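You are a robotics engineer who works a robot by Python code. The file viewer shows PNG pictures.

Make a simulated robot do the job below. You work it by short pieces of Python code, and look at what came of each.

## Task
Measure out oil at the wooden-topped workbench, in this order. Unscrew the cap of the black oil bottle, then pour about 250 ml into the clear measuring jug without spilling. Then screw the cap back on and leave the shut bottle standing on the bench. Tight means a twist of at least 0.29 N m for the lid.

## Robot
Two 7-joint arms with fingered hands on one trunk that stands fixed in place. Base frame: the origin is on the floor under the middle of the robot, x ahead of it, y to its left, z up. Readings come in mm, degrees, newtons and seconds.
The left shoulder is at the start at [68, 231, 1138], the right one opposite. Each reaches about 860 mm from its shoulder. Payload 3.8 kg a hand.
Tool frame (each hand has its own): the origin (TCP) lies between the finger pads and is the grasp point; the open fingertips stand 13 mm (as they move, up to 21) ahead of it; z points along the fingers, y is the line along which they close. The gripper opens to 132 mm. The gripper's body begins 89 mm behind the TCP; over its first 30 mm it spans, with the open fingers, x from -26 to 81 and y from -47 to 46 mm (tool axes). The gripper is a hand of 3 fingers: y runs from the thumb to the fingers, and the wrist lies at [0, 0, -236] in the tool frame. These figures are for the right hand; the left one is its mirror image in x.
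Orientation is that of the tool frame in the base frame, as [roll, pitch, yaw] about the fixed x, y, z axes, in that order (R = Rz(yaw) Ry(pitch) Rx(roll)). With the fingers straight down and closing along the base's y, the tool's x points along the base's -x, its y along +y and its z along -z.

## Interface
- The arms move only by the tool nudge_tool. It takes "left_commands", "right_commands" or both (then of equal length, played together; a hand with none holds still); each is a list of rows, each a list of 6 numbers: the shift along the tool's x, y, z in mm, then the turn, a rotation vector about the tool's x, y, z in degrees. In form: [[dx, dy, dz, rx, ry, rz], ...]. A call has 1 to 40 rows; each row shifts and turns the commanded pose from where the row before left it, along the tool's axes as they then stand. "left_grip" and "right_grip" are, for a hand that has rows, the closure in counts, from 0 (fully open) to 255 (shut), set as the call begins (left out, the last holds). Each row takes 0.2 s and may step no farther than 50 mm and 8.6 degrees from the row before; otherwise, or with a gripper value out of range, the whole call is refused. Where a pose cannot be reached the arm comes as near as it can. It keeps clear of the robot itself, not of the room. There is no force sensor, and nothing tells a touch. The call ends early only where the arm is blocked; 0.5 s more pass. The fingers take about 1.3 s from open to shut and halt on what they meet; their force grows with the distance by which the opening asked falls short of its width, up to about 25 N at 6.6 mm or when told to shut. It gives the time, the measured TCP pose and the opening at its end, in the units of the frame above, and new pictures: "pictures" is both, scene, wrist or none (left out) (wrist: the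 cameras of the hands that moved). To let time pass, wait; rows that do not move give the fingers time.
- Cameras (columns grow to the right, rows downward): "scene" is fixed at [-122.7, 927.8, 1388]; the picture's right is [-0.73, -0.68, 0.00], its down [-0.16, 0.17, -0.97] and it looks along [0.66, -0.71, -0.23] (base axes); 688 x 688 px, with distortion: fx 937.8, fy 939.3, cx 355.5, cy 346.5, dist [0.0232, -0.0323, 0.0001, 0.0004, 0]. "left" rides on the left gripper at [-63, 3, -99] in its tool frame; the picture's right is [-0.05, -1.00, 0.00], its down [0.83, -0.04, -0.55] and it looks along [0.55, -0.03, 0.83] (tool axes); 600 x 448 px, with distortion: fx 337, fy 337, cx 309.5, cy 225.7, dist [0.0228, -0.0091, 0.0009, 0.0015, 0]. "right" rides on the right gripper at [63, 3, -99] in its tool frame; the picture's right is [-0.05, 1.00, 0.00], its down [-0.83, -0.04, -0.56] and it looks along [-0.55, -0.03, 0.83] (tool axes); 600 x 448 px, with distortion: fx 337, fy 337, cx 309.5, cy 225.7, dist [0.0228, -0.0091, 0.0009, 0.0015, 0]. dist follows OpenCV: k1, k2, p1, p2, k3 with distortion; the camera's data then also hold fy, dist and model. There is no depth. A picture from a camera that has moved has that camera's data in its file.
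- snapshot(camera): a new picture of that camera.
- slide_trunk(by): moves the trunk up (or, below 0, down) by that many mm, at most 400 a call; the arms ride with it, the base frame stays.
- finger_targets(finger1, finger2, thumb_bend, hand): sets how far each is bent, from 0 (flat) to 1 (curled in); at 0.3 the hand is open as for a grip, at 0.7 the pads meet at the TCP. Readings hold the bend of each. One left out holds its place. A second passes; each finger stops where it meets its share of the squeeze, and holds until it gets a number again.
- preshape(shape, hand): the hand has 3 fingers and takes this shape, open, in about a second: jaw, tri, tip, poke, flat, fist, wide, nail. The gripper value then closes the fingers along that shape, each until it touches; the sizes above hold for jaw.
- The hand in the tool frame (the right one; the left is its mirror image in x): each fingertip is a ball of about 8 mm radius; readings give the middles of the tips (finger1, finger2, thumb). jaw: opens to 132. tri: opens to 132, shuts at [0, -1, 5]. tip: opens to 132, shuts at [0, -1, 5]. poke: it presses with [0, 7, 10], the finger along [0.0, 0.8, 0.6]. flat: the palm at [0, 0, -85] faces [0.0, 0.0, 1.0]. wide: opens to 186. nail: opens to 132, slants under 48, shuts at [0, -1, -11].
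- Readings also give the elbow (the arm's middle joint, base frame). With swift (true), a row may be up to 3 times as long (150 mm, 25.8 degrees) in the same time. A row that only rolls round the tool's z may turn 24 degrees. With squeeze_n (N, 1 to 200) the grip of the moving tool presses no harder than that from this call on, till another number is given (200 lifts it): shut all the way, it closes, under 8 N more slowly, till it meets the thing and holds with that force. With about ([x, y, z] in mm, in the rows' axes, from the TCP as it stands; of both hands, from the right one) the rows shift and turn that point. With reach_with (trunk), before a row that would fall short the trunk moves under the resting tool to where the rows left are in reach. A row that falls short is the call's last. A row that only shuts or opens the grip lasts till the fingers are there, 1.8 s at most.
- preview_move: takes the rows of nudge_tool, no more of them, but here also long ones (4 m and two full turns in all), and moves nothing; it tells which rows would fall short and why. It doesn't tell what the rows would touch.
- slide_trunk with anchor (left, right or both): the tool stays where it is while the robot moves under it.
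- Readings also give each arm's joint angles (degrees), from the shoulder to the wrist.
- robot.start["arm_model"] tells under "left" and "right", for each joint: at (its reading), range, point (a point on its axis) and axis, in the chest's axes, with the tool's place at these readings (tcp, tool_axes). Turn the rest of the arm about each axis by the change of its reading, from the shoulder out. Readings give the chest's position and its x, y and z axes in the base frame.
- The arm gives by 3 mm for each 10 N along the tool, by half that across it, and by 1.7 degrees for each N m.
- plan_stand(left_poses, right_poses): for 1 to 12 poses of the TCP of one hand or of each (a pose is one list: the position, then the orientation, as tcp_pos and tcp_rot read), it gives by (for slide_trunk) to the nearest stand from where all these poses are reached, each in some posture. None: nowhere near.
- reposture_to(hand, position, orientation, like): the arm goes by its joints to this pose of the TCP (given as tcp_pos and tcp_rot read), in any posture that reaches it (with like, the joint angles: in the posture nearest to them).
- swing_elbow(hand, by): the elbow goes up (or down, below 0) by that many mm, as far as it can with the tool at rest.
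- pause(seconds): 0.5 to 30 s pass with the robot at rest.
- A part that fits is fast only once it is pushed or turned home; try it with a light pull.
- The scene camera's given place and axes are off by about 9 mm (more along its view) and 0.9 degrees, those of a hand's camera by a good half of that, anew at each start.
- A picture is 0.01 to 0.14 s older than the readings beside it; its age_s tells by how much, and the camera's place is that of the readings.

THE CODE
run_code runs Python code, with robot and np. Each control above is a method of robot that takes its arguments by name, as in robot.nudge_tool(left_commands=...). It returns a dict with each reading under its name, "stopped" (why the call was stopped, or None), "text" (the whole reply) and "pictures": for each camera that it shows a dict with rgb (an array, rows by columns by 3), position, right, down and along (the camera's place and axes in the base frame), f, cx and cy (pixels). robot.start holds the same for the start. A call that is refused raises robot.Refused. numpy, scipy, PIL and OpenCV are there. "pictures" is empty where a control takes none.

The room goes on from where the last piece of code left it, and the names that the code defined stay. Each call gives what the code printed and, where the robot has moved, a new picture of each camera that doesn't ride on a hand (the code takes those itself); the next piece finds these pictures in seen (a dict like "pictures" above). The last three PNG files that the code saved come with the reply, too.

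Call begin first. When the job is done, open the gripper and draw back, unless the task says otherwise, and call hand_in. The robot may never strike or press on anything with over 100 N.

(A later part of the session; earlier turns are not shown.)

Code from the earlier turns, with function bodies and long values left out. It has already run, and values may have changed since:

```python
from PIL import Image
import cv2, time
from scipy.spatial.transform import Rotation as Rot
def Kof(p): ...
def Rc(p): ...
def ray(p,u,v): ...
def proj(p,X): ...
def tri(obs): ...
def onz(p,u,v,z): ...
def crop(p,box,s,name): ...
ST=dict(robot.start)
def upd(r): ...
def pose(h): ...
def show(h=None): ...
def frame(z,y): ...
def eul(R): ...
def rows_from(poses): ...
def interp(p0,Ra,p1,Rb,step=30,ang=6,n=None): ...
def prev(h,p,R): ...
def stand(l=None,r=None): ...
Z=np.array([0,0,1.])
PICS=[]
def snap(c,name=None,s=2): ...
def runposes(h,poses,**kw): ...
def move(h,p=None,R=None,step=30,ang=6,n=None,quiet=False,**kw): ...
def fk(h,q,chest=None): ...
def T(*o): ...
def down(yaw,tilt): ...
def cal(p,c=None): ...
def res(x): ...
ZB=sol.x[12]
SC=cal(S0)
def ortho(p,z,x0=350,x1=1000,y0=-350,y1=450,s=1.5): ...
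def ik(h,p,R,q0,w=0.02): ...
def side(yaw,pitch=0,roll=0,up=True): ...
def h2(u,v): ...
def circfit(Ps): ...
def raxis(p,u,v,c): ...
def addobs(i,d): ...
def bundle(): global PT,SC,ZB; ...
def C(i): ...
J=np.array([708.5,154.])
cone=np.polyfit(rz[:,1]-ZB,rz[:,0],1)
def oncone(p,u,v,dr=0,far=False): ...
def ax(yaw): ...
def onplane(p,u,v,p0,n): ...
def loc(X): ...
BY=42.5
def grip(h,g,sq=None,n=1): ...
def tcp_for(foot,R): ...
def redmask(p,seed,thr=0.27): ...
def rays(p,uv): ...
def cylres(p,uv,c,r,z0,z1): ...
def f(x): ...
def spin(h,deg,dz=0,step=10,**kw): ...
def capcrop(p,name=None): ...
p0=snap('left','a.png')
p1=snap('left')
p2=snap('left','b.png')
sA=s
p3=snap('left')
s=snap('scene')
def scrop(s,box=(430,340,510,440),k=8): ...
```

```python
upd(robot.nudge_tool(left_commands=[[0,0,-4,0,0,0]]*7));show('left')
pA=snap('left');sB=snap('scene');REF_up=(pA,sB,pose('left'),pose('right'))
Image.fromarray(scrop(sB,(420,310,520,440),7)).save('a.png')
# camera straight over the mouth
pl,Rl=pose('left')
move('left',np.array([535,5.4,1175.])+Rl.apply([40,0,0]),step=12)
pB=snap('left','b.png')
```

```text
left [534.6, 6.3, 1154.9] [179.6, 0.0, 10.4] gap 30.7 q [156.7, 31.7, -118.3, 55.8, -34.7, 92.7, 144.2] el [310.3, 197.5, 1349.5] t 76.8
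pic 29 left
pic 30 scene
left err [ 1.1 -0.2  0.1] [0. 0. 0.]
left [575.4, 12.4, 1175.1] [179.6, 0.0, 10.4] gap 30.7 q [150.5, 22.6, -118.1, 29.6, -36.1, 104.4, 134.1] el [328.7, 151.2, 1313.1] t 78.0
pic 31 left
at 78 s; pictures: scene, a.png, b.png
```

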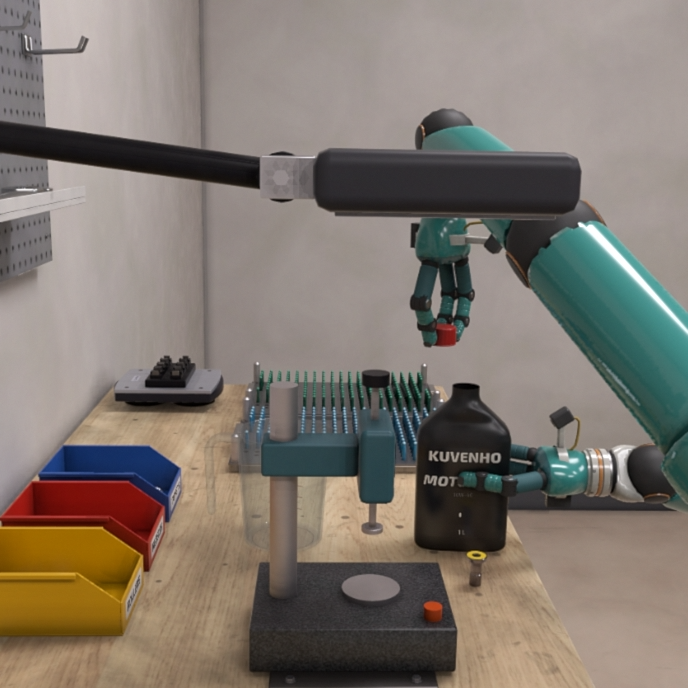

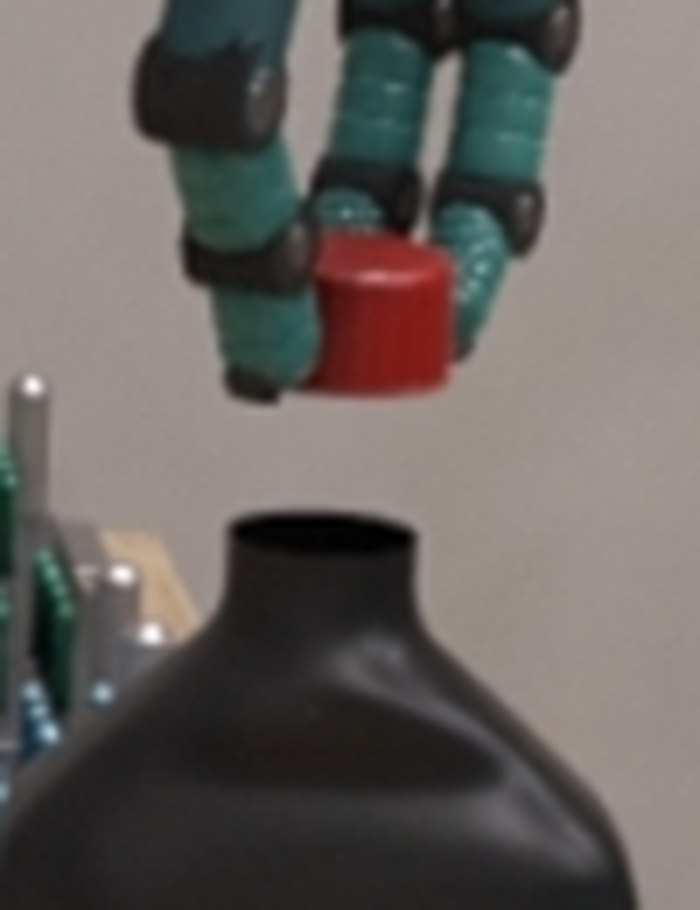

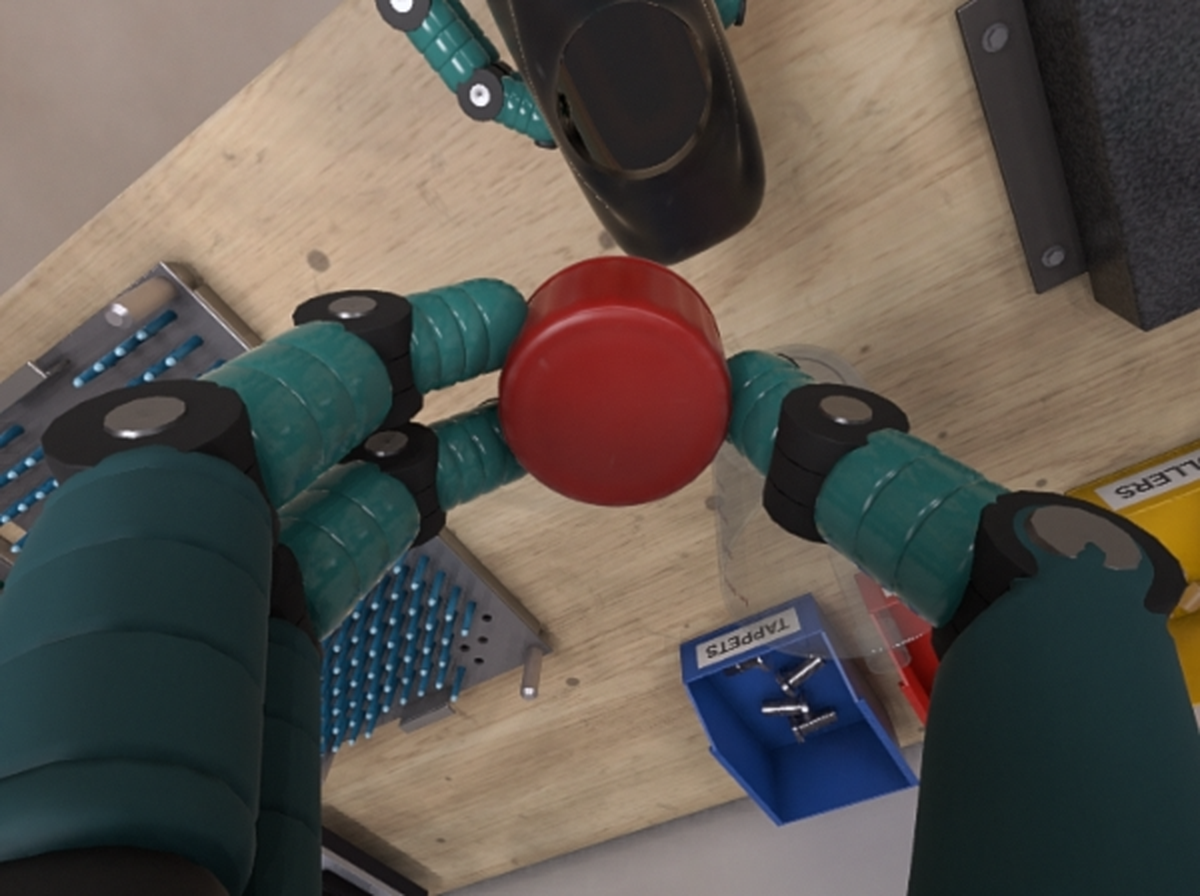

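```python
def bright(p,box,k=6,g=0.5):
    a=np.array(Image.fromarray(p['rgb']).crop(box).resize((int((box[2]-box[0])*k),int((box[3]-box[1])*k)),Image.LANCZOS))/255.
    return (np.clip(a*2.2,0,1)**0.8*255).astype(np.uint8)
Image.fromarray(bright(pB,(240,0,400,140))).save('a.png')
Image.fromarray(bright(pA,(240,60,400,200))).save('b.png')
c0=np.array([535,5.4,0]);hd=np.array(SC['along']).copy();hd[2]=0;hd/=np.linalg.norm(hd)
for q in [(227,533),(419,538)]: print(onplane(SC,420+(q[0]+.5)/7-.5,310+(q[1]+.5)/7-.5,c0,hd))
for q in [(557,85),(712,90),(635,1),(635,177)]: print(onz(cal(pB),*h2(*q),1108))
```

```text
[ 547.4   16.9 1110.2]
[ 522.4   -6.3 1109.9]
[ 535.8  -11.  1108. ]
[ 528.9   22.3 1108. ]
[ 517.1    1.8 1108. ]
[ 550.2   10.2 1108. ]
at 78 s; pictures: a.png, b.png
```

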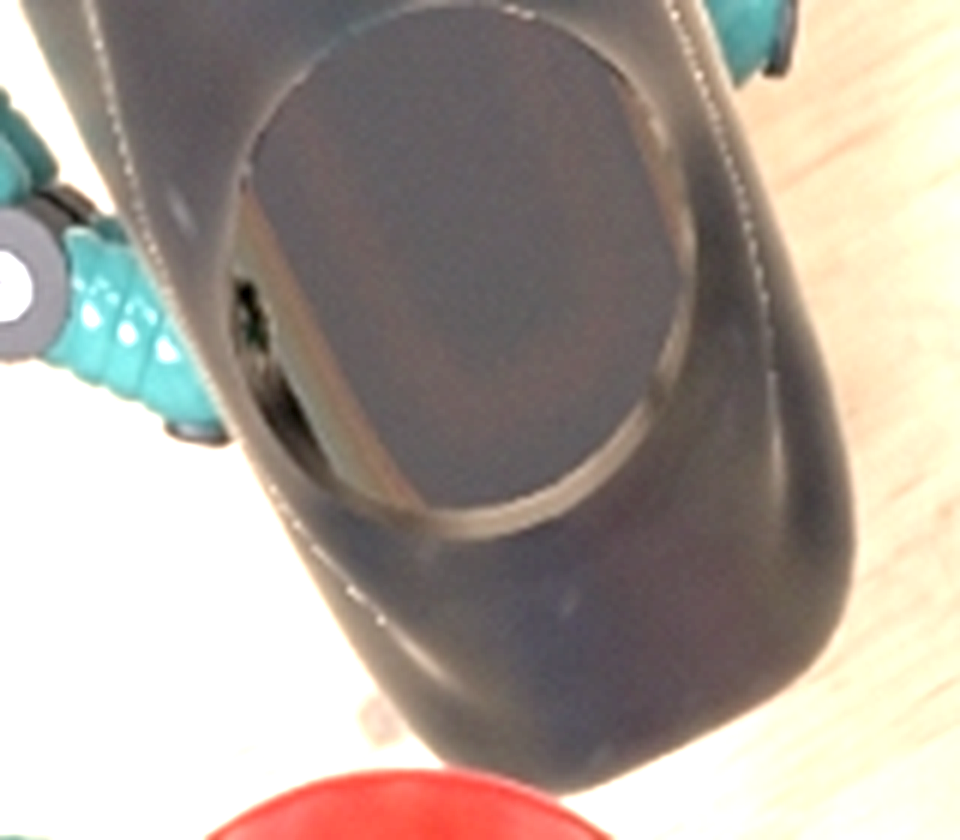

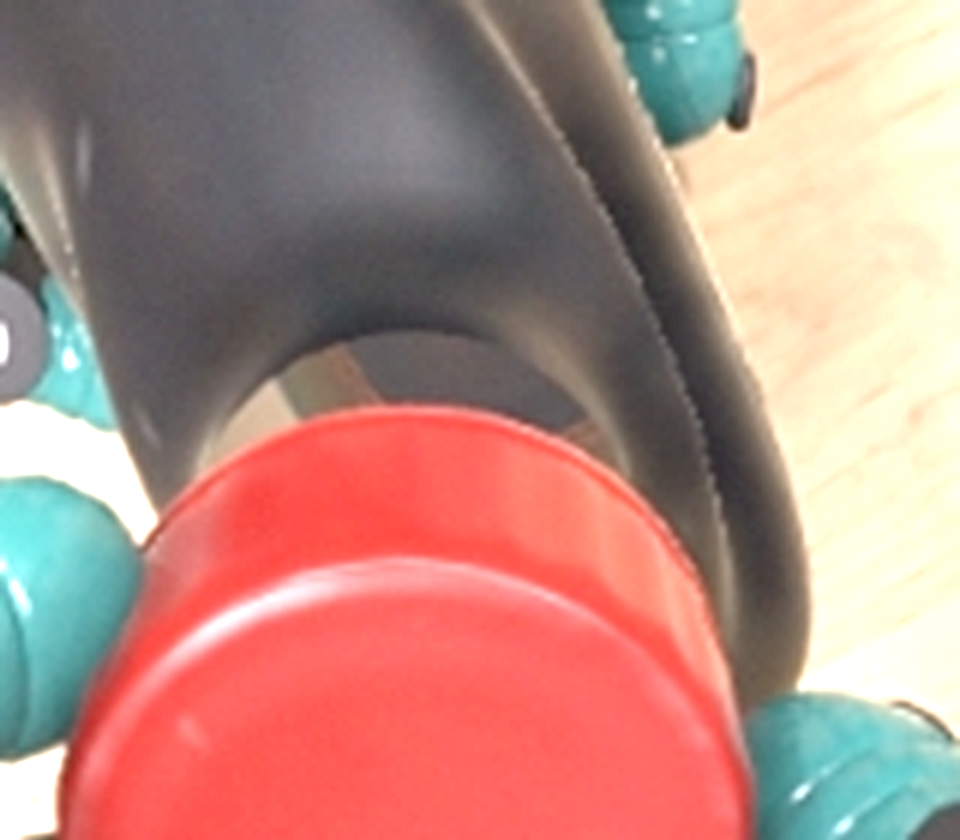

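```python
RN=pose('right')
MOUTH=np.array([109.7,1.5,5.2]);LIP=MOUTH+[0,-17,0];ZR=1047.
PY=35;pu,pv=ax(PY);J3=np.array([*J,0])
def pourpose(th):
    back=np.interp(th,[0,20,35,50,70,100],[125,72,32,30,26,22])
    H=np.interp(th,[0,20,35,45,55,65,75,90,110],[100,92,78,60,47,39,32,26,26])
    R=side(PY,0,th);lip=J3-pv*back+Z*(ZR+H);return lip-R.apply(LIP),R
def boxpts(lo,hi,s=5):
    g=[np.linspace(a,b,max(2,int((b-a)/s)+1)) for a,b in zip(lo,hi)];return np.stack(np.meshgrid(*g),-1).reshape(-1,3)
bot=np.vstack([boxpts([-100,-28,-48],[68,31,58]),boxpts([68,-22,-30],[88,25,40]),boxpts([88,-16,-12],[110,19,22])])
hand=np.vstack([boxpts([-12,-48,-30],[12,-25,15]),boxpts([-14,-68,-70],[14,-35,-25]),boxpts([-45,-50,-180],[35,50,-70]),boxpts([35,-18,-125],[85,22,-82])])
def jugdist(P):
    d=P[:,:2]-J;r=np.linalg.norm(d,axis=1);a=np.degrees(np.arctan2(d[:,1],d[:,0]))%360
    R_=np.polyval(cone,np.minimum(P[:,2],ZR)-ZB)+16*np.clip(1-np.abs(a-225)/35,0,1)
    return np.hypot(np.maximum(r-R_,0),np.maximum(P[:,2]-ZR,0)).min()
q=ST['right_joint angles']
for th in [0,10,20,28,35,40,45,50,55,60,65,70,80,90,100]:
    p,R=pourpose(th);q,e,el=ik('right',p,R,q);Pb=p+R.apply(bot)
    print(th,p,'bottle',jugdist(Pb).round(0),'hand',jugdist(p+R.apply(hand)).round(0),'low',Pb[:,2].min().round(0),q,round(e,1))
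LV=(np.array([572,95,1010.]),down(180+22,-58))
print(LV[1].as_matrix())
print(ik('left',*LV,ST['left_joint angles']))
```

```text
0 [ 784.8   35.9 1037.3] bottle 53.0 hand 19.0 low 937.0 [ 84.5  31.7 -45.4  70.5  10.9 -15.7 139.8] 0.0
10 [ 780.4   42.2 1037.7] bottle 42.0 hand 11.0 low 934.0 [ 85.2  32.2 -47.5  71.5   6.4 -16.6 136. ] 0.0
20 [ 775.4   49.4 1041.2] bottle 31.0 hand 4.0 low 938.0 [ 86.6  32.9 -50.1  72.8   2.5 -18.1 132.2] 0.0
28 [ 770.7   56.1 1042. ] bottle 19.0 hand 0.0 low 941.0 [ 87.5  33.2 -52.3  73.8  -0.7 -19.3 129.1] 0.0
35 [ 766.    62.9 1044. ] bottle 10.0 hand 0.0 low 946.0 [ 88.7  33.6 -54.5  74.7  -3.1 -20.8 126.3] 0.0
40 [ 769.5   57.9 1041.9] bottle 10.0 hand 3.0 low 947.0 [ 89.3  34.4 -56.   74.1  -4.7 -19.8 124.4] 0.0
45 [ 772.6   53.4 1040.4] bottle 9.0 hand 11.0 low 950.0 [ 89.9  35.1 -57.4  73.4  -6.4 -19.  122.5] 0.0
50 [ 775.4   49.4 1041.9] bottle 9.0 hand 19.0 low 956.0 [ 90.9  36.  -59.1  73.   -7.7 -18.4 120.5] 0.0
55 [ 777.5   46.4 1043.8] bottle 8.0 hand 27.0 low 963.0 [ 92.   36.8 -60.7  72.7  -9.1 -18.1 118.6] 0.0
60 [ 779.2   43.9 1048.6] bottle 9.0 hand 33.0 low 974.0 [ 93.5  37.8 -62.7  72.6  -9.9 -18.  116.6] 0.0
65 [ 780.5   42.1 1053.7] bottle 9.0 hand 40.0 low 986.0 [ 95.   38.6 -64.7  72.6 -10.7 -18.  114.6] 0.0
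70 [ 781.3   40.9 1059.5] bottle 10.0 hand 41.0 low 999.0 [ 96.7  39.5 -66.9  72.8 -11.4 -18.2 112.6] 0.0
80 [ 781.9   40.1 1073.2] bottle 11.0 hand 40.0 low 1028.0 [100.4  41.1 -71.5  73.2 -12.2 -18.7 108.2] 0.0
90 [ 780.5   42.  1088.5] bottle 15.0 hand 40.0 low 1060.0 [104.7  42.4 -76.5  74.  -12.5 -19.7 103.6] 0.0
100 [ 777.3   46.7 1107.3] bottle 22.0 hand 42.0 low 1068.0 [109.8  43.4 -82.1  75.  -11.7 -21.   98.6] 0.0
[[ 0.5  0.4  0.8]
 [ 0.2 -0.9  0.3]
 [ 0.8  0.  -0.5]]
(array([ 168.6,   25. , -147. ,   94. ,  -60.9,   46.4,  172. ]), np.float64(104.97908492590581), array([ 264.8,  165.8, 1386.2]))
at 78 s; pictures: none, as the robot has not moved
```

```python
def pourpose(th):
    back=np.interp(th,[0,20,35,50,70,100],[135,88,45,30,26,22])
    H=np.interp(th,[0,20,35,45,55,65,75,90,110],[105,108,100,78,55,42,34,27,27])
    R=side(PY,0,th);lip=J3-pv*back+Z*(ZR+H);return lip-R.apply(LIP),R
for th in [0,10,20,28,35,40,45,50,55,60,65,70,80,90,100]:
    p,R=pourpose(th);Pb=p+R.apply(bot)
    print(th,p,'bottle',jugdist(Pb).round(0),'hand',jugdist(p+R.apply(hand)).round(0),'low',Pb[:,2].min().round(0))
def campic(h,p,R):
    q=dict(PICS[31] if h=='left' else PICS[10]);sx=-1 if h=='left' else 1
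    q['position']=p+R.apply([63*sx,3,-99]);
    if h=='left': q['right'],q['down'],q['along']=R.apply([[-.052,-.9986,0],[.83,-.044,-.555],[.555,-.03,.832]])
    return cal(q)
pp,RR=pourpose(80);tg=[[*J,ZB],[*J,937],[*J,1047],pp+RR.apply(LIP)]
for P_,yaw,t in [([572,95,1010],202,-32),([560,90,1010],202,-30),([550,80,1020],205,-25),([560,100,1000],200,-35)]:
    R=down(yaw,t);q,e,el=ik('left',np.array(P_,float),R,ST['left_joint angles']);print(P_,q,round(e,1),el,fk('left',q)[2][5]);print(proj(campic('left',np.array(P_),R),tg).ravel())
```

```text
0 [ 790.6   27.7 1042.3] bottle 63.0 hand 28.0 low 942.0
10 [ 787.9   31.6 1048.2] bottle 57.0 hand 23.0 low 945.0
20 [ 784.6   36.3 1057.2] bottle 51.0 hand 18.0 low 954.0
28 [ 779.    44.3 1061.2] bottle 41.0 hand 11.0 low 960.0
35 [ 773.4   52.2 1066. ] bottle 33.0 hand 5.0 low 968.0
40 [ 774.4   50.8 1061.9] bottle 30.0 hand 10.0 low 967.0
45 [ 775.1   49.8 1058.4] bottle 25.0 hand 14.0 low 968.0
50 [ 775.4   49.4 1054.9] bottle 19.0 hand 18.0 low 969.0
55 [ 777.5   46.4 1051.8] bottle 15.0 hand 26.0 low 971.0
60 [ 779.2   43.9 1054.1] bottle 14.0 hand 33.0 low 980.0
65 [ 780.5   42.1 1056.7] bottle 12.0 hand 40.0 low 989.0
70 [ 781.3   40.9 1062. ] bottle 12.0 hand 43.0 low 1002.0
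80 [ 781.9   40.1 1074.9] bottle 13.0 hand 41.0 low 1030.0
90 [ 780.5   42.  1089.5] bottle 15.0 hand 41.0 low 1062.0
100 [ 777.3   46.7 1108.3] bottle 23.0 hand 43.0 low 1069.0
[572, 95, 1010] [ 167.3   30.3 -147.    96.9  -53.4   43.4  172. ] 21.4 [ 271.7  195.8 1386.7] [ 477.    50.1 1225.2]
[307.7 174.9 306.5 211.2 301.8 350.8 264.5 400.4]
[560, 90, 1010] [ 168.6   30.  -147.    98.5  -51.3   43.1  172. ] 17.9 [ 265.8  193.6 1391.1] [ 468.1   47.2 1226.7]
[306.9 190.1 305.8 224.9 301.4 360.2 265.2 409. ]
[550, 80, 1020] [ 170.    28.9 -147.    97.5  -45.    45.4  172. ] 5.6 [ 259.   186.5 1395.1] [ 465.3   38.2 1237.3]
[302.1 207.5 300.9 239.7 295.9 368.7 259.6 417.2]
[560, 100, 1000] [ 167.9   31.4 -147.   100.2  -56.3   41.7  172. ] 35.2 [ 269.2  201.7 1389.5] [ 467.1   56.3 1218.9]
[303.4 178.9 301.9 216.  296.4 354.2 261.  401.2]
at 78 s; pictures: none, as the robot has not moved
```

```python
move('left',[520,40,1215],step=20)
move('left',[420,90,1230],down(200,-10),step=25)
def smooth(h,p,R,vmax=15,amax=4,**kw):
    p0,Ra=pose(h);p=np.array(p,float);rv=(Ra.inv()*R).as_rotvec()
    n=max(3,int(np.ceil(1.57*max(np.linalg.norm(p-p0)/vmax,np.degrees(np.linalg.norm(rv))/amax))))
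    ss=(1-np.cos(np.linspace(0,np.pi,n+1)))/2
    r=runposes(h,[(p0+(p-p0)*s,Ra*Rot.from_rotvec(rv*s)) for s in ss],**kw);p1,R1=pose(h)
    print(h,'err',p1-p,np.round((R1*R.inv()).as_rotvec(degrees=True),1));show(h);return r
smooth('right',RN[0]+Z*42,side(BY),10)
smooth('right',[715,-15,1042],side(38),18)
smooth('right',*pourpose(0),15)
```

```text
left err [-1.4 -0.5 -1.1] [ 0.  -0.1 -0. ]
left [518.6, 39.5, 1213.9] [179.6, -0.1, 10.4] gap 30.7 q [160.6, 35.7, -117.2, 53.5, -35.0, 100.4, 142.0] el [293.3, 219.5, 1373.0] t 79.1
left err [ 1.4 -0.6  0.4] [ 0.4 -0.2  0.1]
left [421.4, 89.4, 1230.4] [-179.7, -10.3, 20.0] gap 30.7 q [169.9, 56.2, -105.6, 90.8, -46.8, 96.3, 171.6] el [235.9, 323.9, 1401.0] t 80.6
right err [1.6 0.9 1.2] [ 0.2 -0.  -0. ]
right [531.9, 3.9, 1043.2] [-47.0, -89.8, -90.5] gap 51.3 q [57.4, 47.1, -35.9, 131.8, 6.7, -41.7, 141.5] el [269.5, -421.2, 931.1] t 82.3
right err [-1.4 -0.6  0.8] [-0.3  0.  -0.3]
right [713.6, -15.6, 1042.8] [131.1, -89.7, 86.6] gap 51.3 q [74.2, 44.4, -41.4, 94.0, 16.3, -21.4, 137.1] el [330.7, -380.5, 980.6] t 86.2
right err [ 0.2  1.8 -1.1] [0.1 0.3 0.4]
right [790.8, 29.5, 1041.2] [-121.7, -89.7, -22.9] gap 51.3 q [85.0, 32.5, -45.5, 69.2, 16.2, -14.1, 135.6] el [369.4, -302.4, 1004.8] t 88.7
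at 89 s; pictures: scene
```

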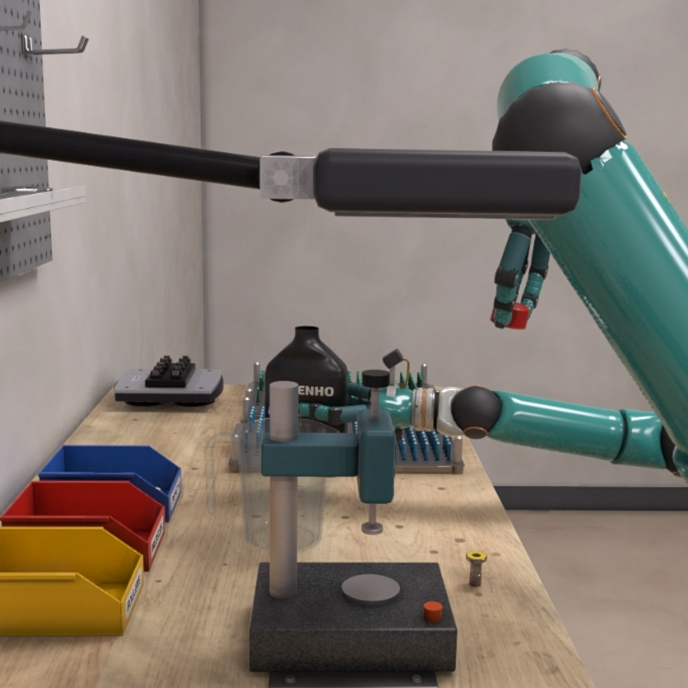

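```python
for P_,yaw,t in [([505,65,1060],202,-16),([520,75,1050],200,-17),([510,80,1050],198,-18)]:
    R=down(yaw,t);q,e,el=ik('left',np.array(P_,float),R,ST['left_joint angles']);print(P_,q,round(e,1),el);print(proj(campic('left',np.array(P_),R),tg).ravel())
LV=(np.array([510,70,1060.]),down(199,-15))
r=prev('left',*LV)
if 'every row' in r['text']:
    move('left',[490,65,1180],LV[1],step=25);move('left',*LV,step=20);pE=snap('left','a.png');print(proj(cal(pE),tg))
```

```text
[505, 65, 1060] [ 168.6   40.5 -132.8   99.   -47.7   59.6  172. ] 0.0 [ 260.4  247.8 1399.2]
[305.7 239.  305.1 265.1 302.5 370.9 272.1 412.7]
[520, 75, 1050] [ 164.9   43.  -130.4   98.9  -53.5   59.9  172. ] 0.0 [ 274.8  262.8 1386.5]
[309.6 232.4 309.1 259.7 307.3 372.3 275.4 417.2]
[510, 80, 1050] [ 167.1   44.1 -131.7  102.8  -54.5   57.7  172. ] 0.0 [ 265.   268.4 1393.6]
[308.8 232.4 308.2 259.7 306.1 370.3 275.5 413.9]
every row is in reach
left fingertips at the last pose, as now bent (base frame): [[505.0, 46.0, 1053.0], [526.0, 56.0, 1060.0], [500.0, 95.0, 1057.0]]
left err [-1.  -0.9  0.7] [-0.2  0.1 -0.1]
left [489.0, 64.1, 1180.7] [179.8, -14.8, 19.0] gap 30.6 q [163.1, 50.2, -107.5, 87.6, -54.7, 87.9, 170.1] el [268.9, 296.3, 1384.2] t 90.0
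left err [-1.3  2.7  0.2] [-0.2  0.1 -0.1]
left [508.7, 72.7, 1060.2] [179.8, -14.8, 19.0] gap 30.7 q [162.2, 46.6, -124.0, 98.8, -55.3, 65.5, 172.4] el [280.3, 282.0, 1377.7] t 92.0
pic 32 left
[[311.7 238.2]
 [311.5 264.2]
 [310.4 371.3]
 [280.  414.7]]
at 92 s; pictures: scene, a.png
```

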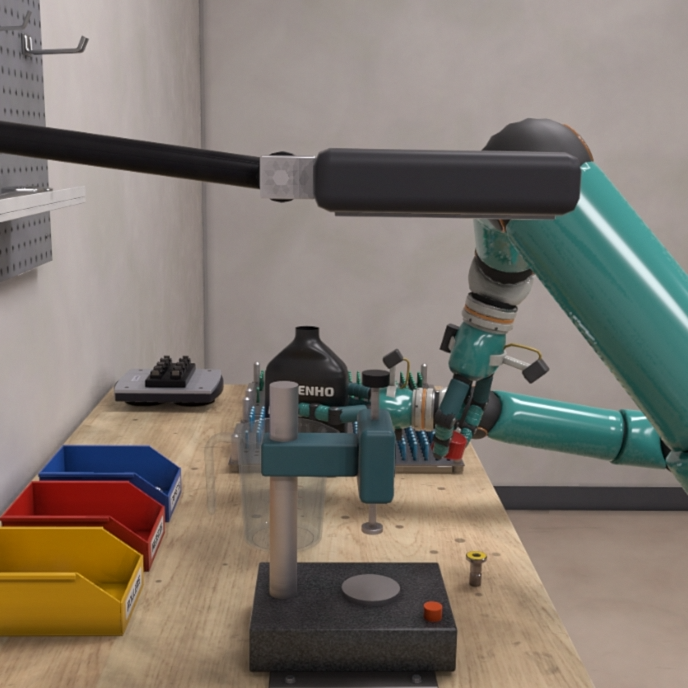

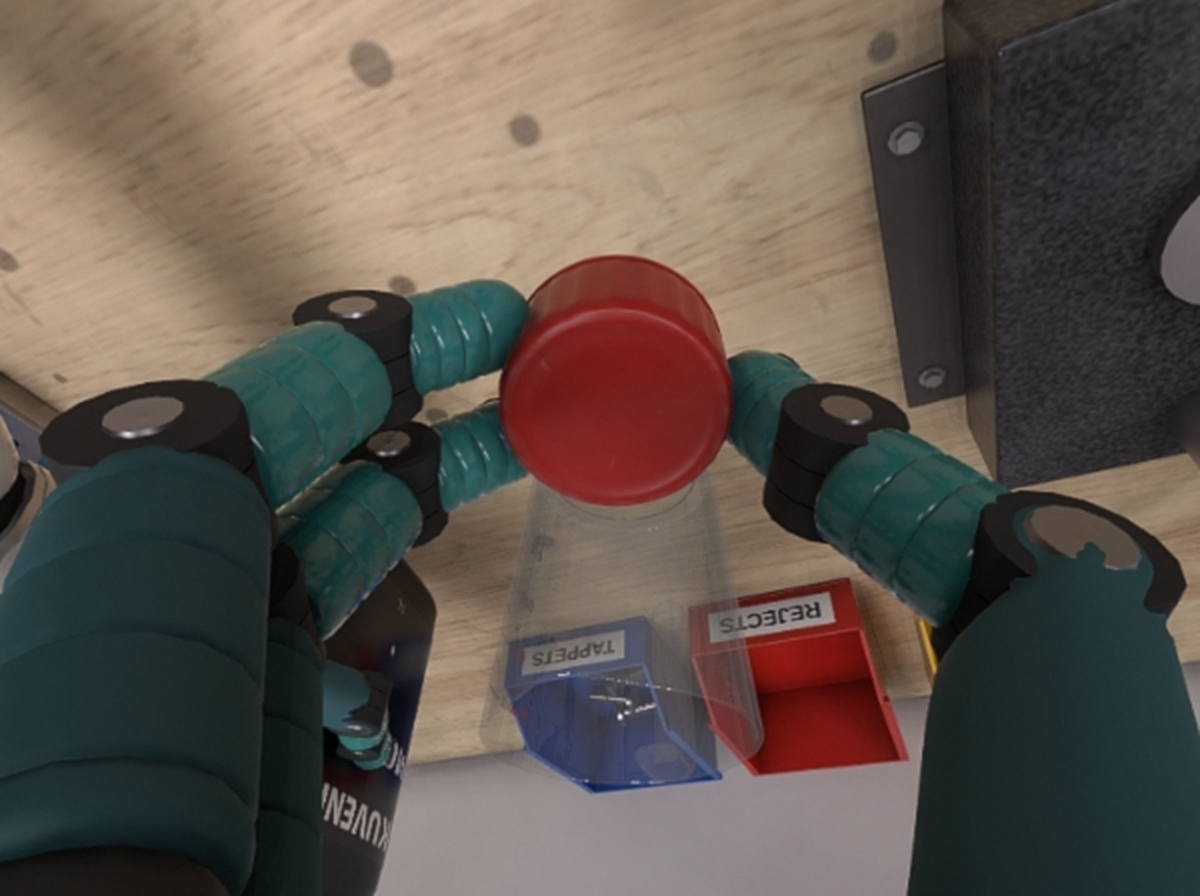

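```python
TH=0.
def tilt(th,step=2.,hold=0):
    global TH
    n=max(1,int(np.ceil(abs(th-TH)/step)));ps=[pourpose(t) for t in np.linspace(TH,th,n+1)];ps+=[ps[-1]]*hold
    r=runposes('right',ps);TH=th
    p,R=pose('right');a=R.apply([1,0,0]);lip=p+R.apply(LIP)-J3
    print('cmd %.2f meas %.2f'%(th,np.degrees(np.arccos(a[2]))),'lip u,v,H',np.array([lip@pu,lip@pv,lip[2]-ZR]),'gap',ST['right_finger_gap'],'t',ST['time_s']);return r
def view(name='a.png'):
    p=snap('left');s=snap('scene')
    a=np.array(Image.fromarray(p['rgb']).crop((160,200,460,448)).rotate(180).resize((1050,868),Image.LANCZOS))
    b=np.array(Image.fromarray(s['rgb']).crop((220,340,360,557)).resize((560,868),Image.LANCZOS))
    Image.fromarray(np.hstack([a,b])).save(name);return p,s
tilt(30);view('a.png');tilt(50,1.5);pE,sE=view('b.png');print(proj(cal(pE),pose('right')[0]+pose('right')[1].apply(LIP)))
```

```text
cmd 30.00 meas 29.90 lip u,v,H [  0.5 -58.9 101.7] gap 51.3 t 95.4
pic 33 left
pic 34 scene
cmd 50.00 meas 49.60 lip u,v,H [ -1.2 -30.3  66. ] gap 51.5 t 98.6
pic 35 left
pic 36 scene
[[268.8 467.2]]
at 99 s; pictures: scene, a.png, b.png
```

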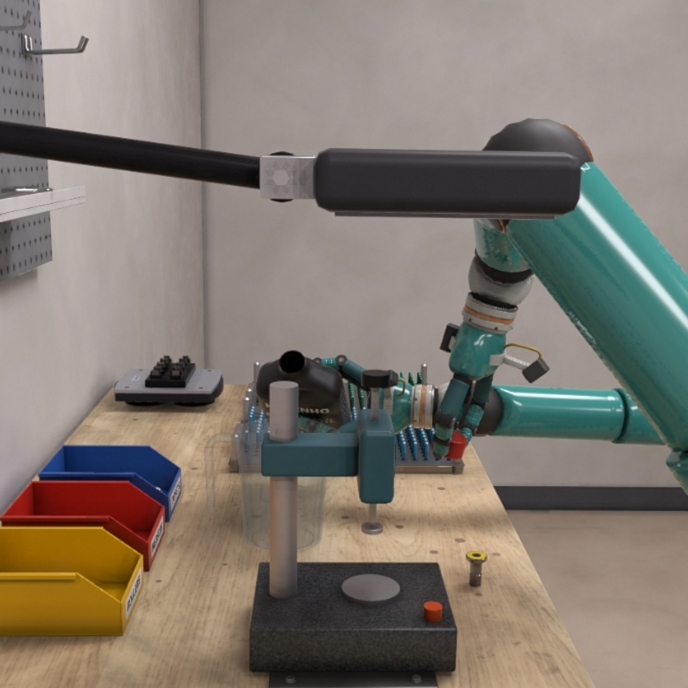

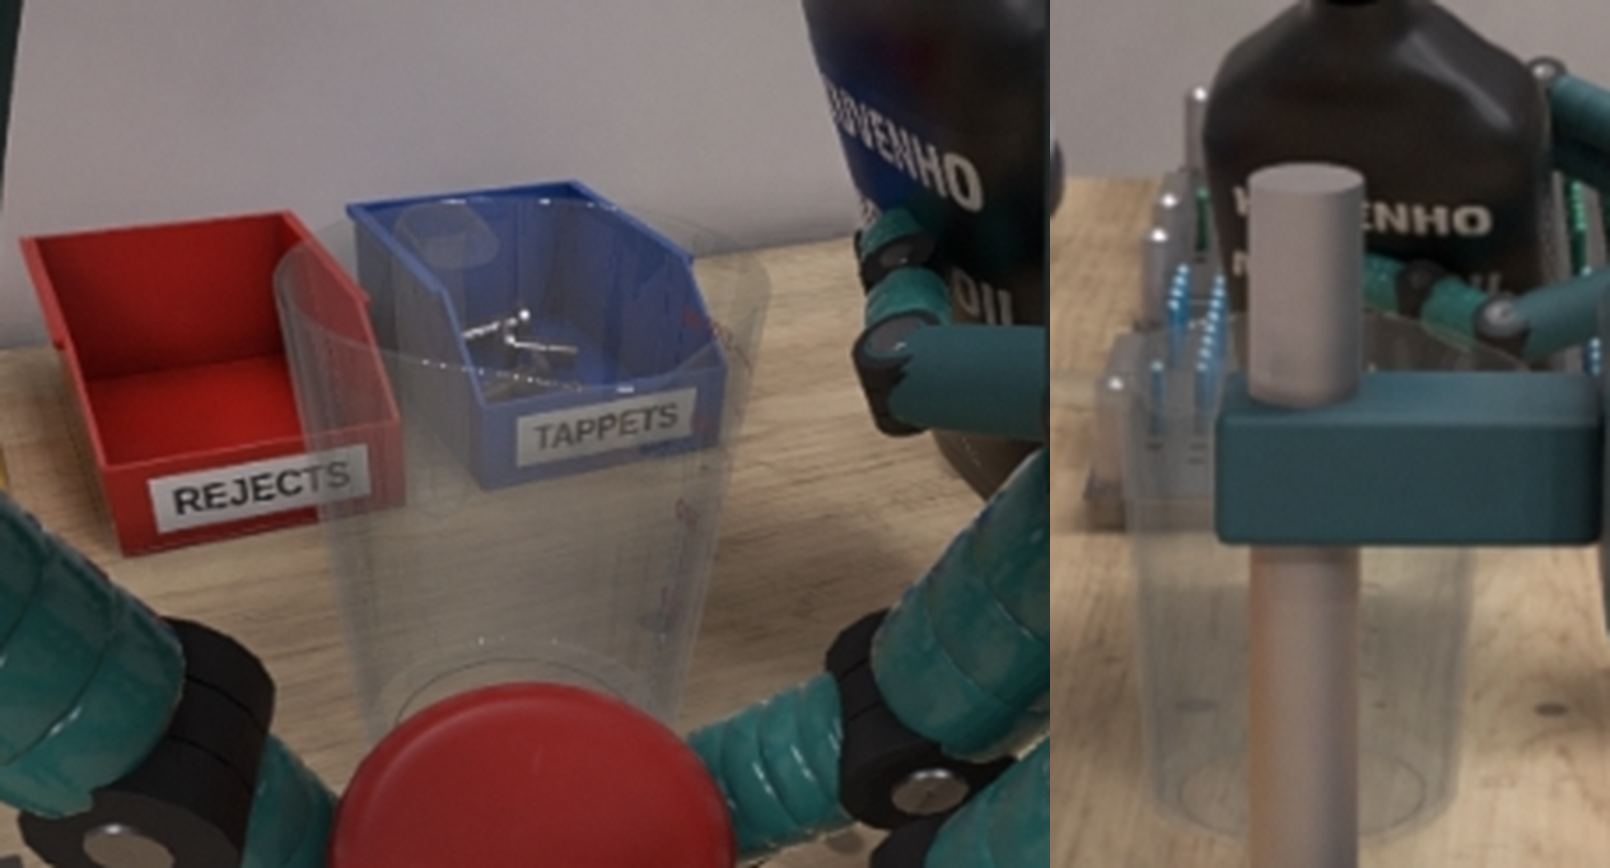

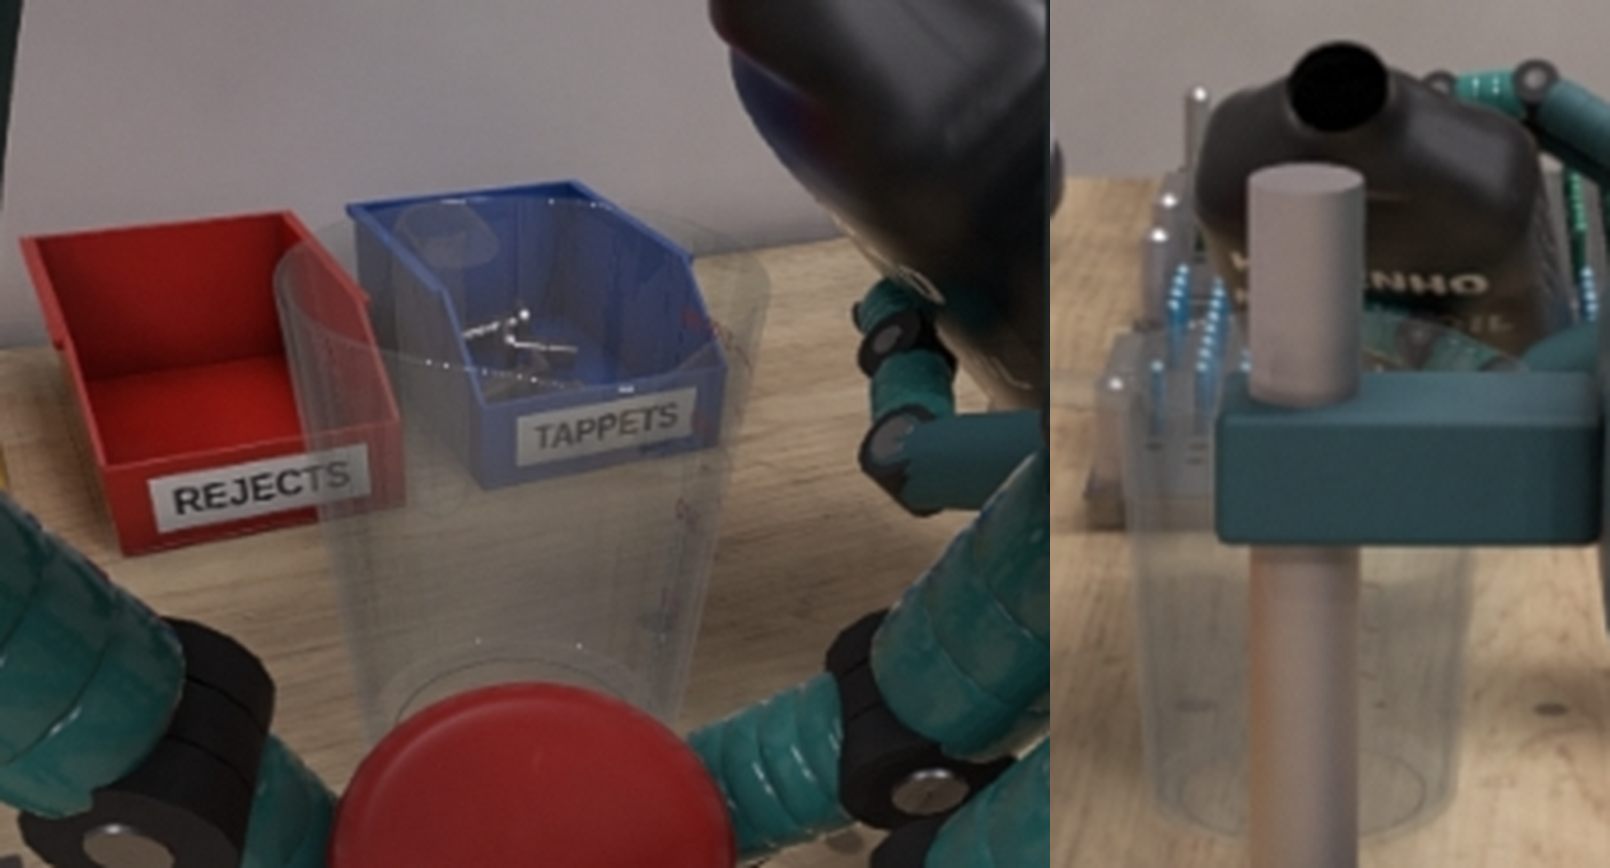

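```python
def blur(p): return cv2.GaussianBlur(p['rgb'].astype(np.float32),(0,0),1.2)
def chg(p,s):
    a=(blur(p)-blur(pE))[256:310,268:350];b=(blur(s)-blur(sE))[520:548,246:322]
    a=a-np.median(a.reshape(-1,3),0);
    return float(np.abs(a).max()),float(np.abs(b).max()),float(np.abs(b).mean())
for th in range(52,67,2):
    tilt(th,0.7,4);p,s=view('a.png');c=chg(p,s);print(np.round(c,1))
    if c[0]>14 or c[1]>14: break
```

```text
cmd 52.00 meas 51.70 lip u,v,H [  0.1 -30.2  60.6] gap 51.5 t 100.4
pic 37 left
pic 38 scene
[8.9 3.7 0.5]
cmd 54.00 meas 53.70 lip u,v,H [ -0.8 -27.4  56.7] gap 51.5 t 101.8
pic 39 left
pic 40 scene
[8.5 6.2 0.6]
cmd 56.00 meas 55.70 lip u,v,H [  0.6 -29.   52.7] gap 51.5 t 103.3
pic 41 left
pic 42 scene
[7.5 8.1 0.9]
cmd 58.00 meas 57.80 lip u,v,H [ -0.9 -27.   50.7] gap 51.5 t 104.8
pic 43 left
pic 44 scene
[6.  9.7 0.9]
cmd 60.00 meas 59.70 lip u,v,H [ -0.8 -28.5  48.9] gap 51.5 t 106.3
pic 45 left
pic 46 scene
[ 5.7 11.4  1.1]
cmd 62.00 meas 61.70 lip u,v,H [  0.2 -26.8  46.5] gap 51.5 t 107.8
pic 47 left
pic 48 scene
[ 7.7 12.4  1.2]
cmd 64.00 meas 63.80 lip u,v,H [ -1.2 -26.5  42.8] gap 51.5 t 109.3
pic 49 left
pic 50 scene
[ 7.2 12.7  1.2]
cmd 66.00 meas 65.70 lip u,v,H [  0.  -26.8  41. ] gap 51.5 t 110.8
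pic 51 left
pic 52 scene
[ 6.9 13.1  1.3]
at 111 s; pictures: scene, a.png
```

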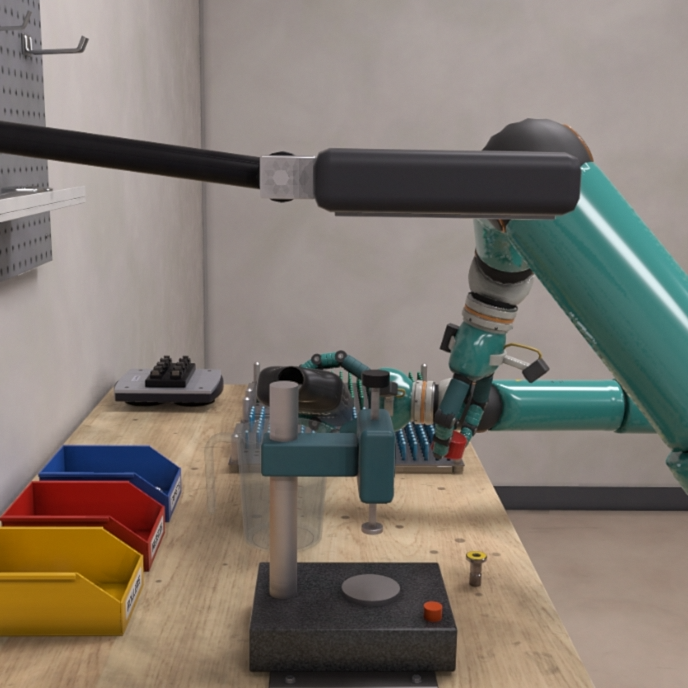

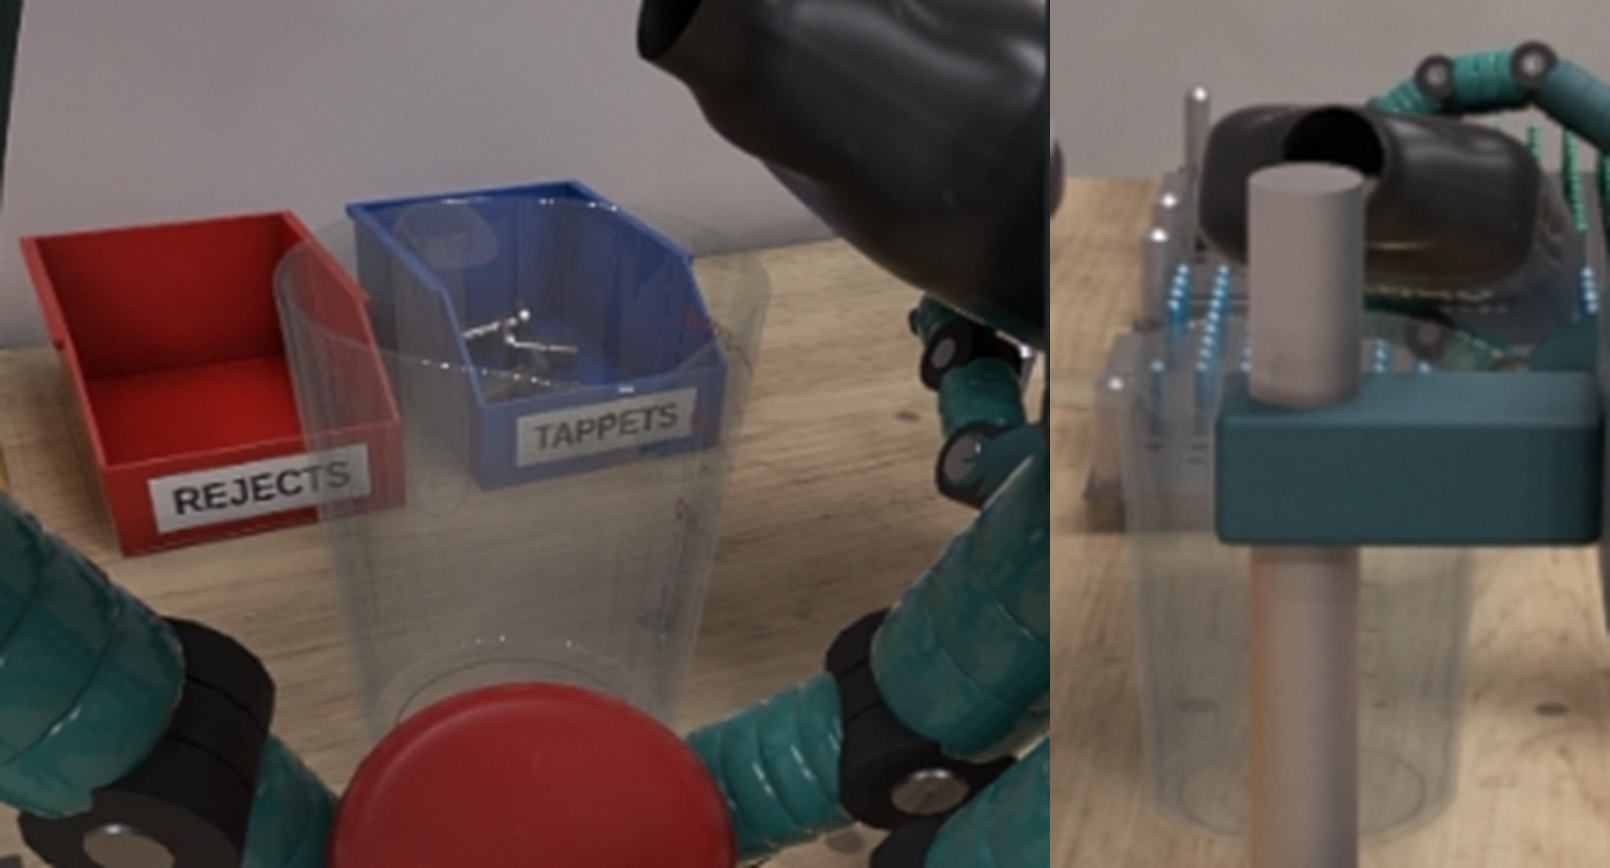

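```python
def chg2(p,s,p0,s0):
    a=(blur(p)-blur(p0))[256:395,268:335];b=(blur(s)-blur(s0))[520:548,246:322]
    a=cv2.blur(a-np.median(a.reshape(-1,3),0),(1,9))
    return float(np.abs(a).max()),float(np.abs(b).max()),float(np.abs(b).mean())
pP,sP=p,s
for th in range(67,81):
    tilt(th,0.5,5);p,s=view('a.png');c=chg2(p,s,pP,sP);print(np.round(c,1))
    if c[0]>12 or c[1]>9: break
    pP,sP=p,s
```

```text
cmd 67.00 meas 66.80 lip u,v,H [  0.1 -26.7  39.9] gap 51.5 t 112.5
pic 53 left
pic 54 scene
[7.3 1.8 0.4]
cmd 68.00 meas 67.90 lip u,v,H [ -0.6 -24.7  38.4] gap 51.5 t 113.9
pic 55 left
pic 56 scene
[5.  1.5 0.4]
cmd 69.00 meas 68.60 lip u,v,H [ -0.4 -24.2  36.8] gap 51.5 t 115.4
pic 57 left
pic 58 scene
[5.8 1.5 0.3]
cmd 70.00 meas 69.80 lip u,v,H [ -0.6 -25.3  36.6] gap 51.5 t 116.9
pic 59 left
pic 60 scene
[5.6 1.8 0.3]
cmd 71.00 meas 70.60 lip u,v,H [ -0.9 -25.3  38. ] gap 51.5 t 118.4
pic 61 left
pic 62 scene
[4.6 2.  0.4]
cmd 72.00 meas 71.90 lip u,v,H [ -1.6 -25.6  36.3] gap 51.1 t 119.9
pic 63 left
pic 64 scene
[5.  1.4 0.3]
cmd 73.00 meas 72.90 lip u,v,H [ -1.2 -24.2  33.8] gap 51.1 t 121.4
pic 65 left
pic 66 scene
[5.4 2.  0.4]
cmd 74.00 meas 73.80 lip u,v,H [ -0.9 -25.1  34.8] gap 51.1 t 122.9
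pic 67 left
pic 68 scene
[4.6 1.4 0.3]
cmd 75.00 meas 74.90 lip u,v,H [  0.1 -24.3  34.3] gap 51.1 t 124.4
pic 69 left
pic 70 scene
[8.2 1.8 0.4]
cmd 76.00 meas 75.80 lip u,v,H [ -0.1 -23.7  31.8] gap 51.1 t 125.9
pic 71 left
pic 72 scene
[5.9 1.7 0.4]
cmd 77.00 meas 76.70 lip u,v,H [ -1.3 -25.   33.8] gap 51.1 t 127.4
pic 73 left
pic 74 scene
[7.5 1.5 0.3]
cmd 78.00 meas 77.90 lip u,v,H [ -1.2 -23.6  31.2] gap 51.1 t 128.9
pic 75 left
pic 76 scene
[11.2  1.7  0.3]
cmd 79.00 meas 78.80 lip u,v,H [ -0.7 -23.9  32.2] gap 51.1 t 130.4
pic 77 left
pic 78 scene
[6.2 1.9 0.4]
cmd 80.00 meas 79.80 lip u,v,H [ -1.3 -23.9  30.6] gap 51.1 t 134.1
pic 79 left
pic 80 scene
[5.5 1.6 0.3]
at 136 s; pictures: scene, a.png
```

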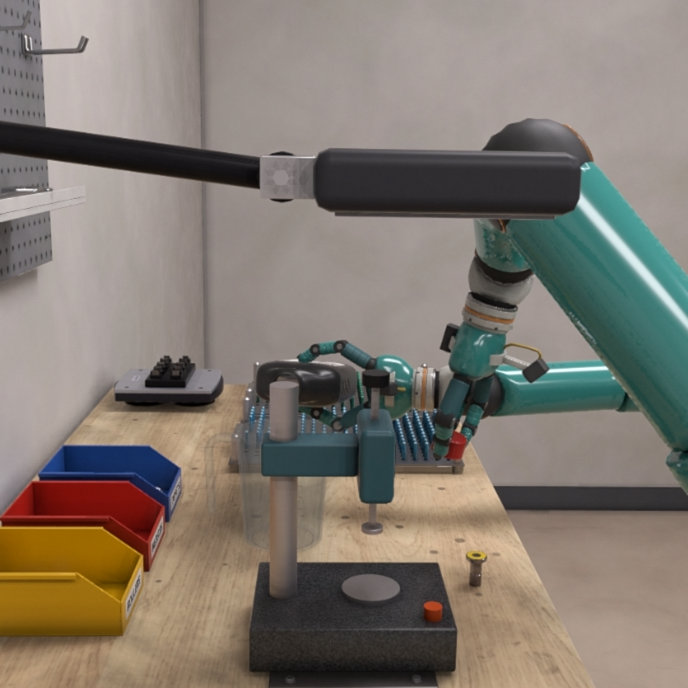

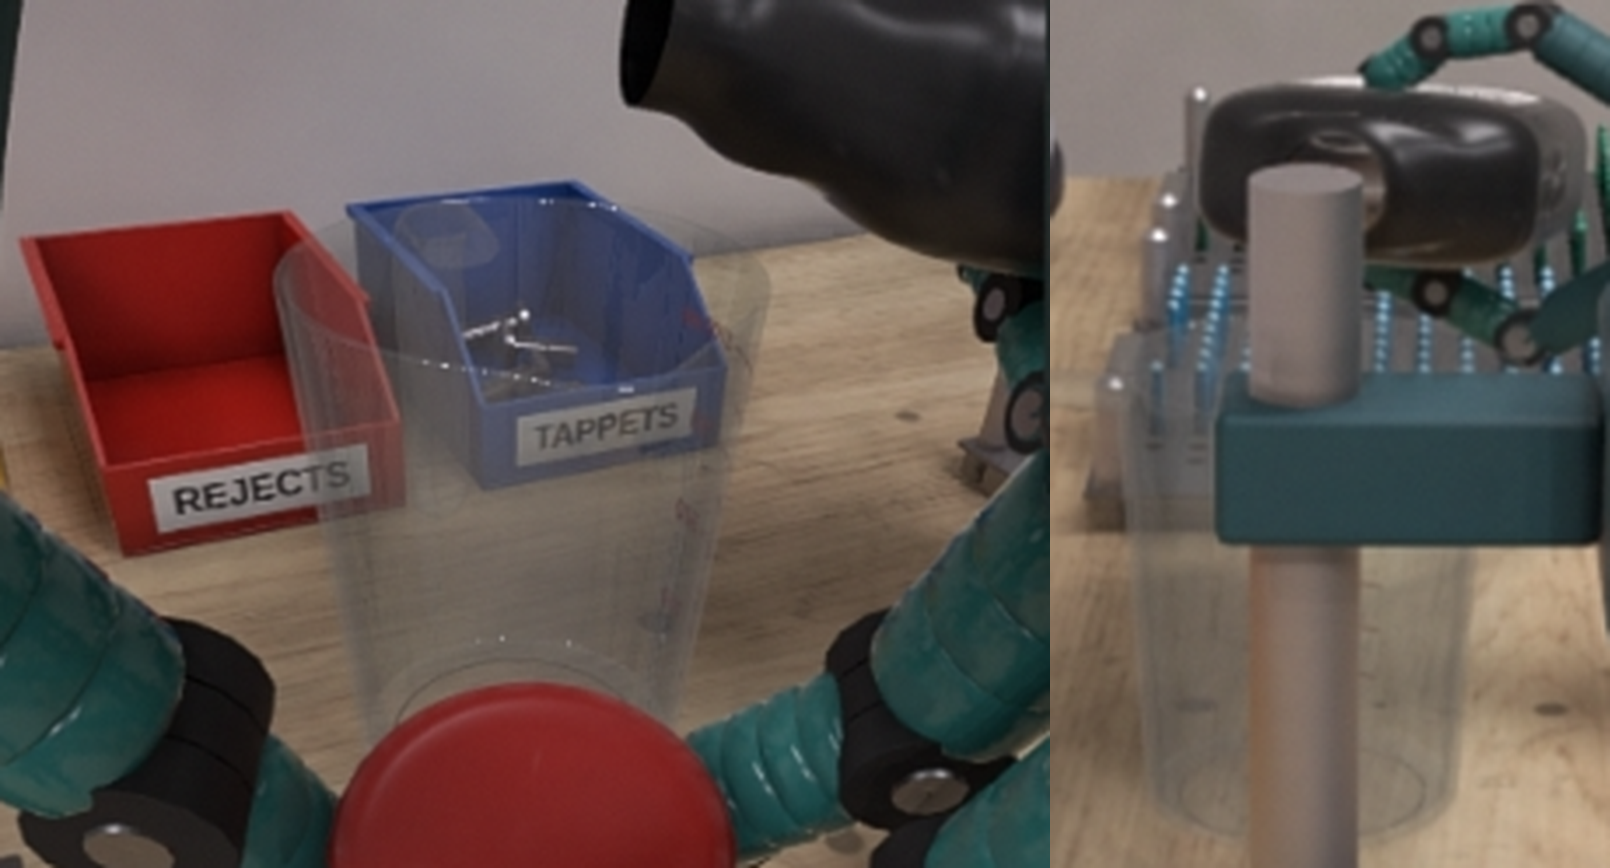

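```python
upd(robot.pause(seconds=2));print(ST['time_s']);p,s=view('a.png');print(chg2(p,s,pP,sP))
upd(robot.pause(seconds=0.5));print(ST['time_s'])
d=np.clip(128+6*(blur(p)-blur(pP)),0,255).astype(np.uint8)
Image.fromarray(d).rotate(180).resize((1200,896)).save('b.png')
```

```text
141.0
pic 81 left
pic 82 scene
(4.7571611404418945, 1.7607345581054688, 0.34597450494766235)
143.6
at 144 s; pictures: scene, a.png, b.png
```

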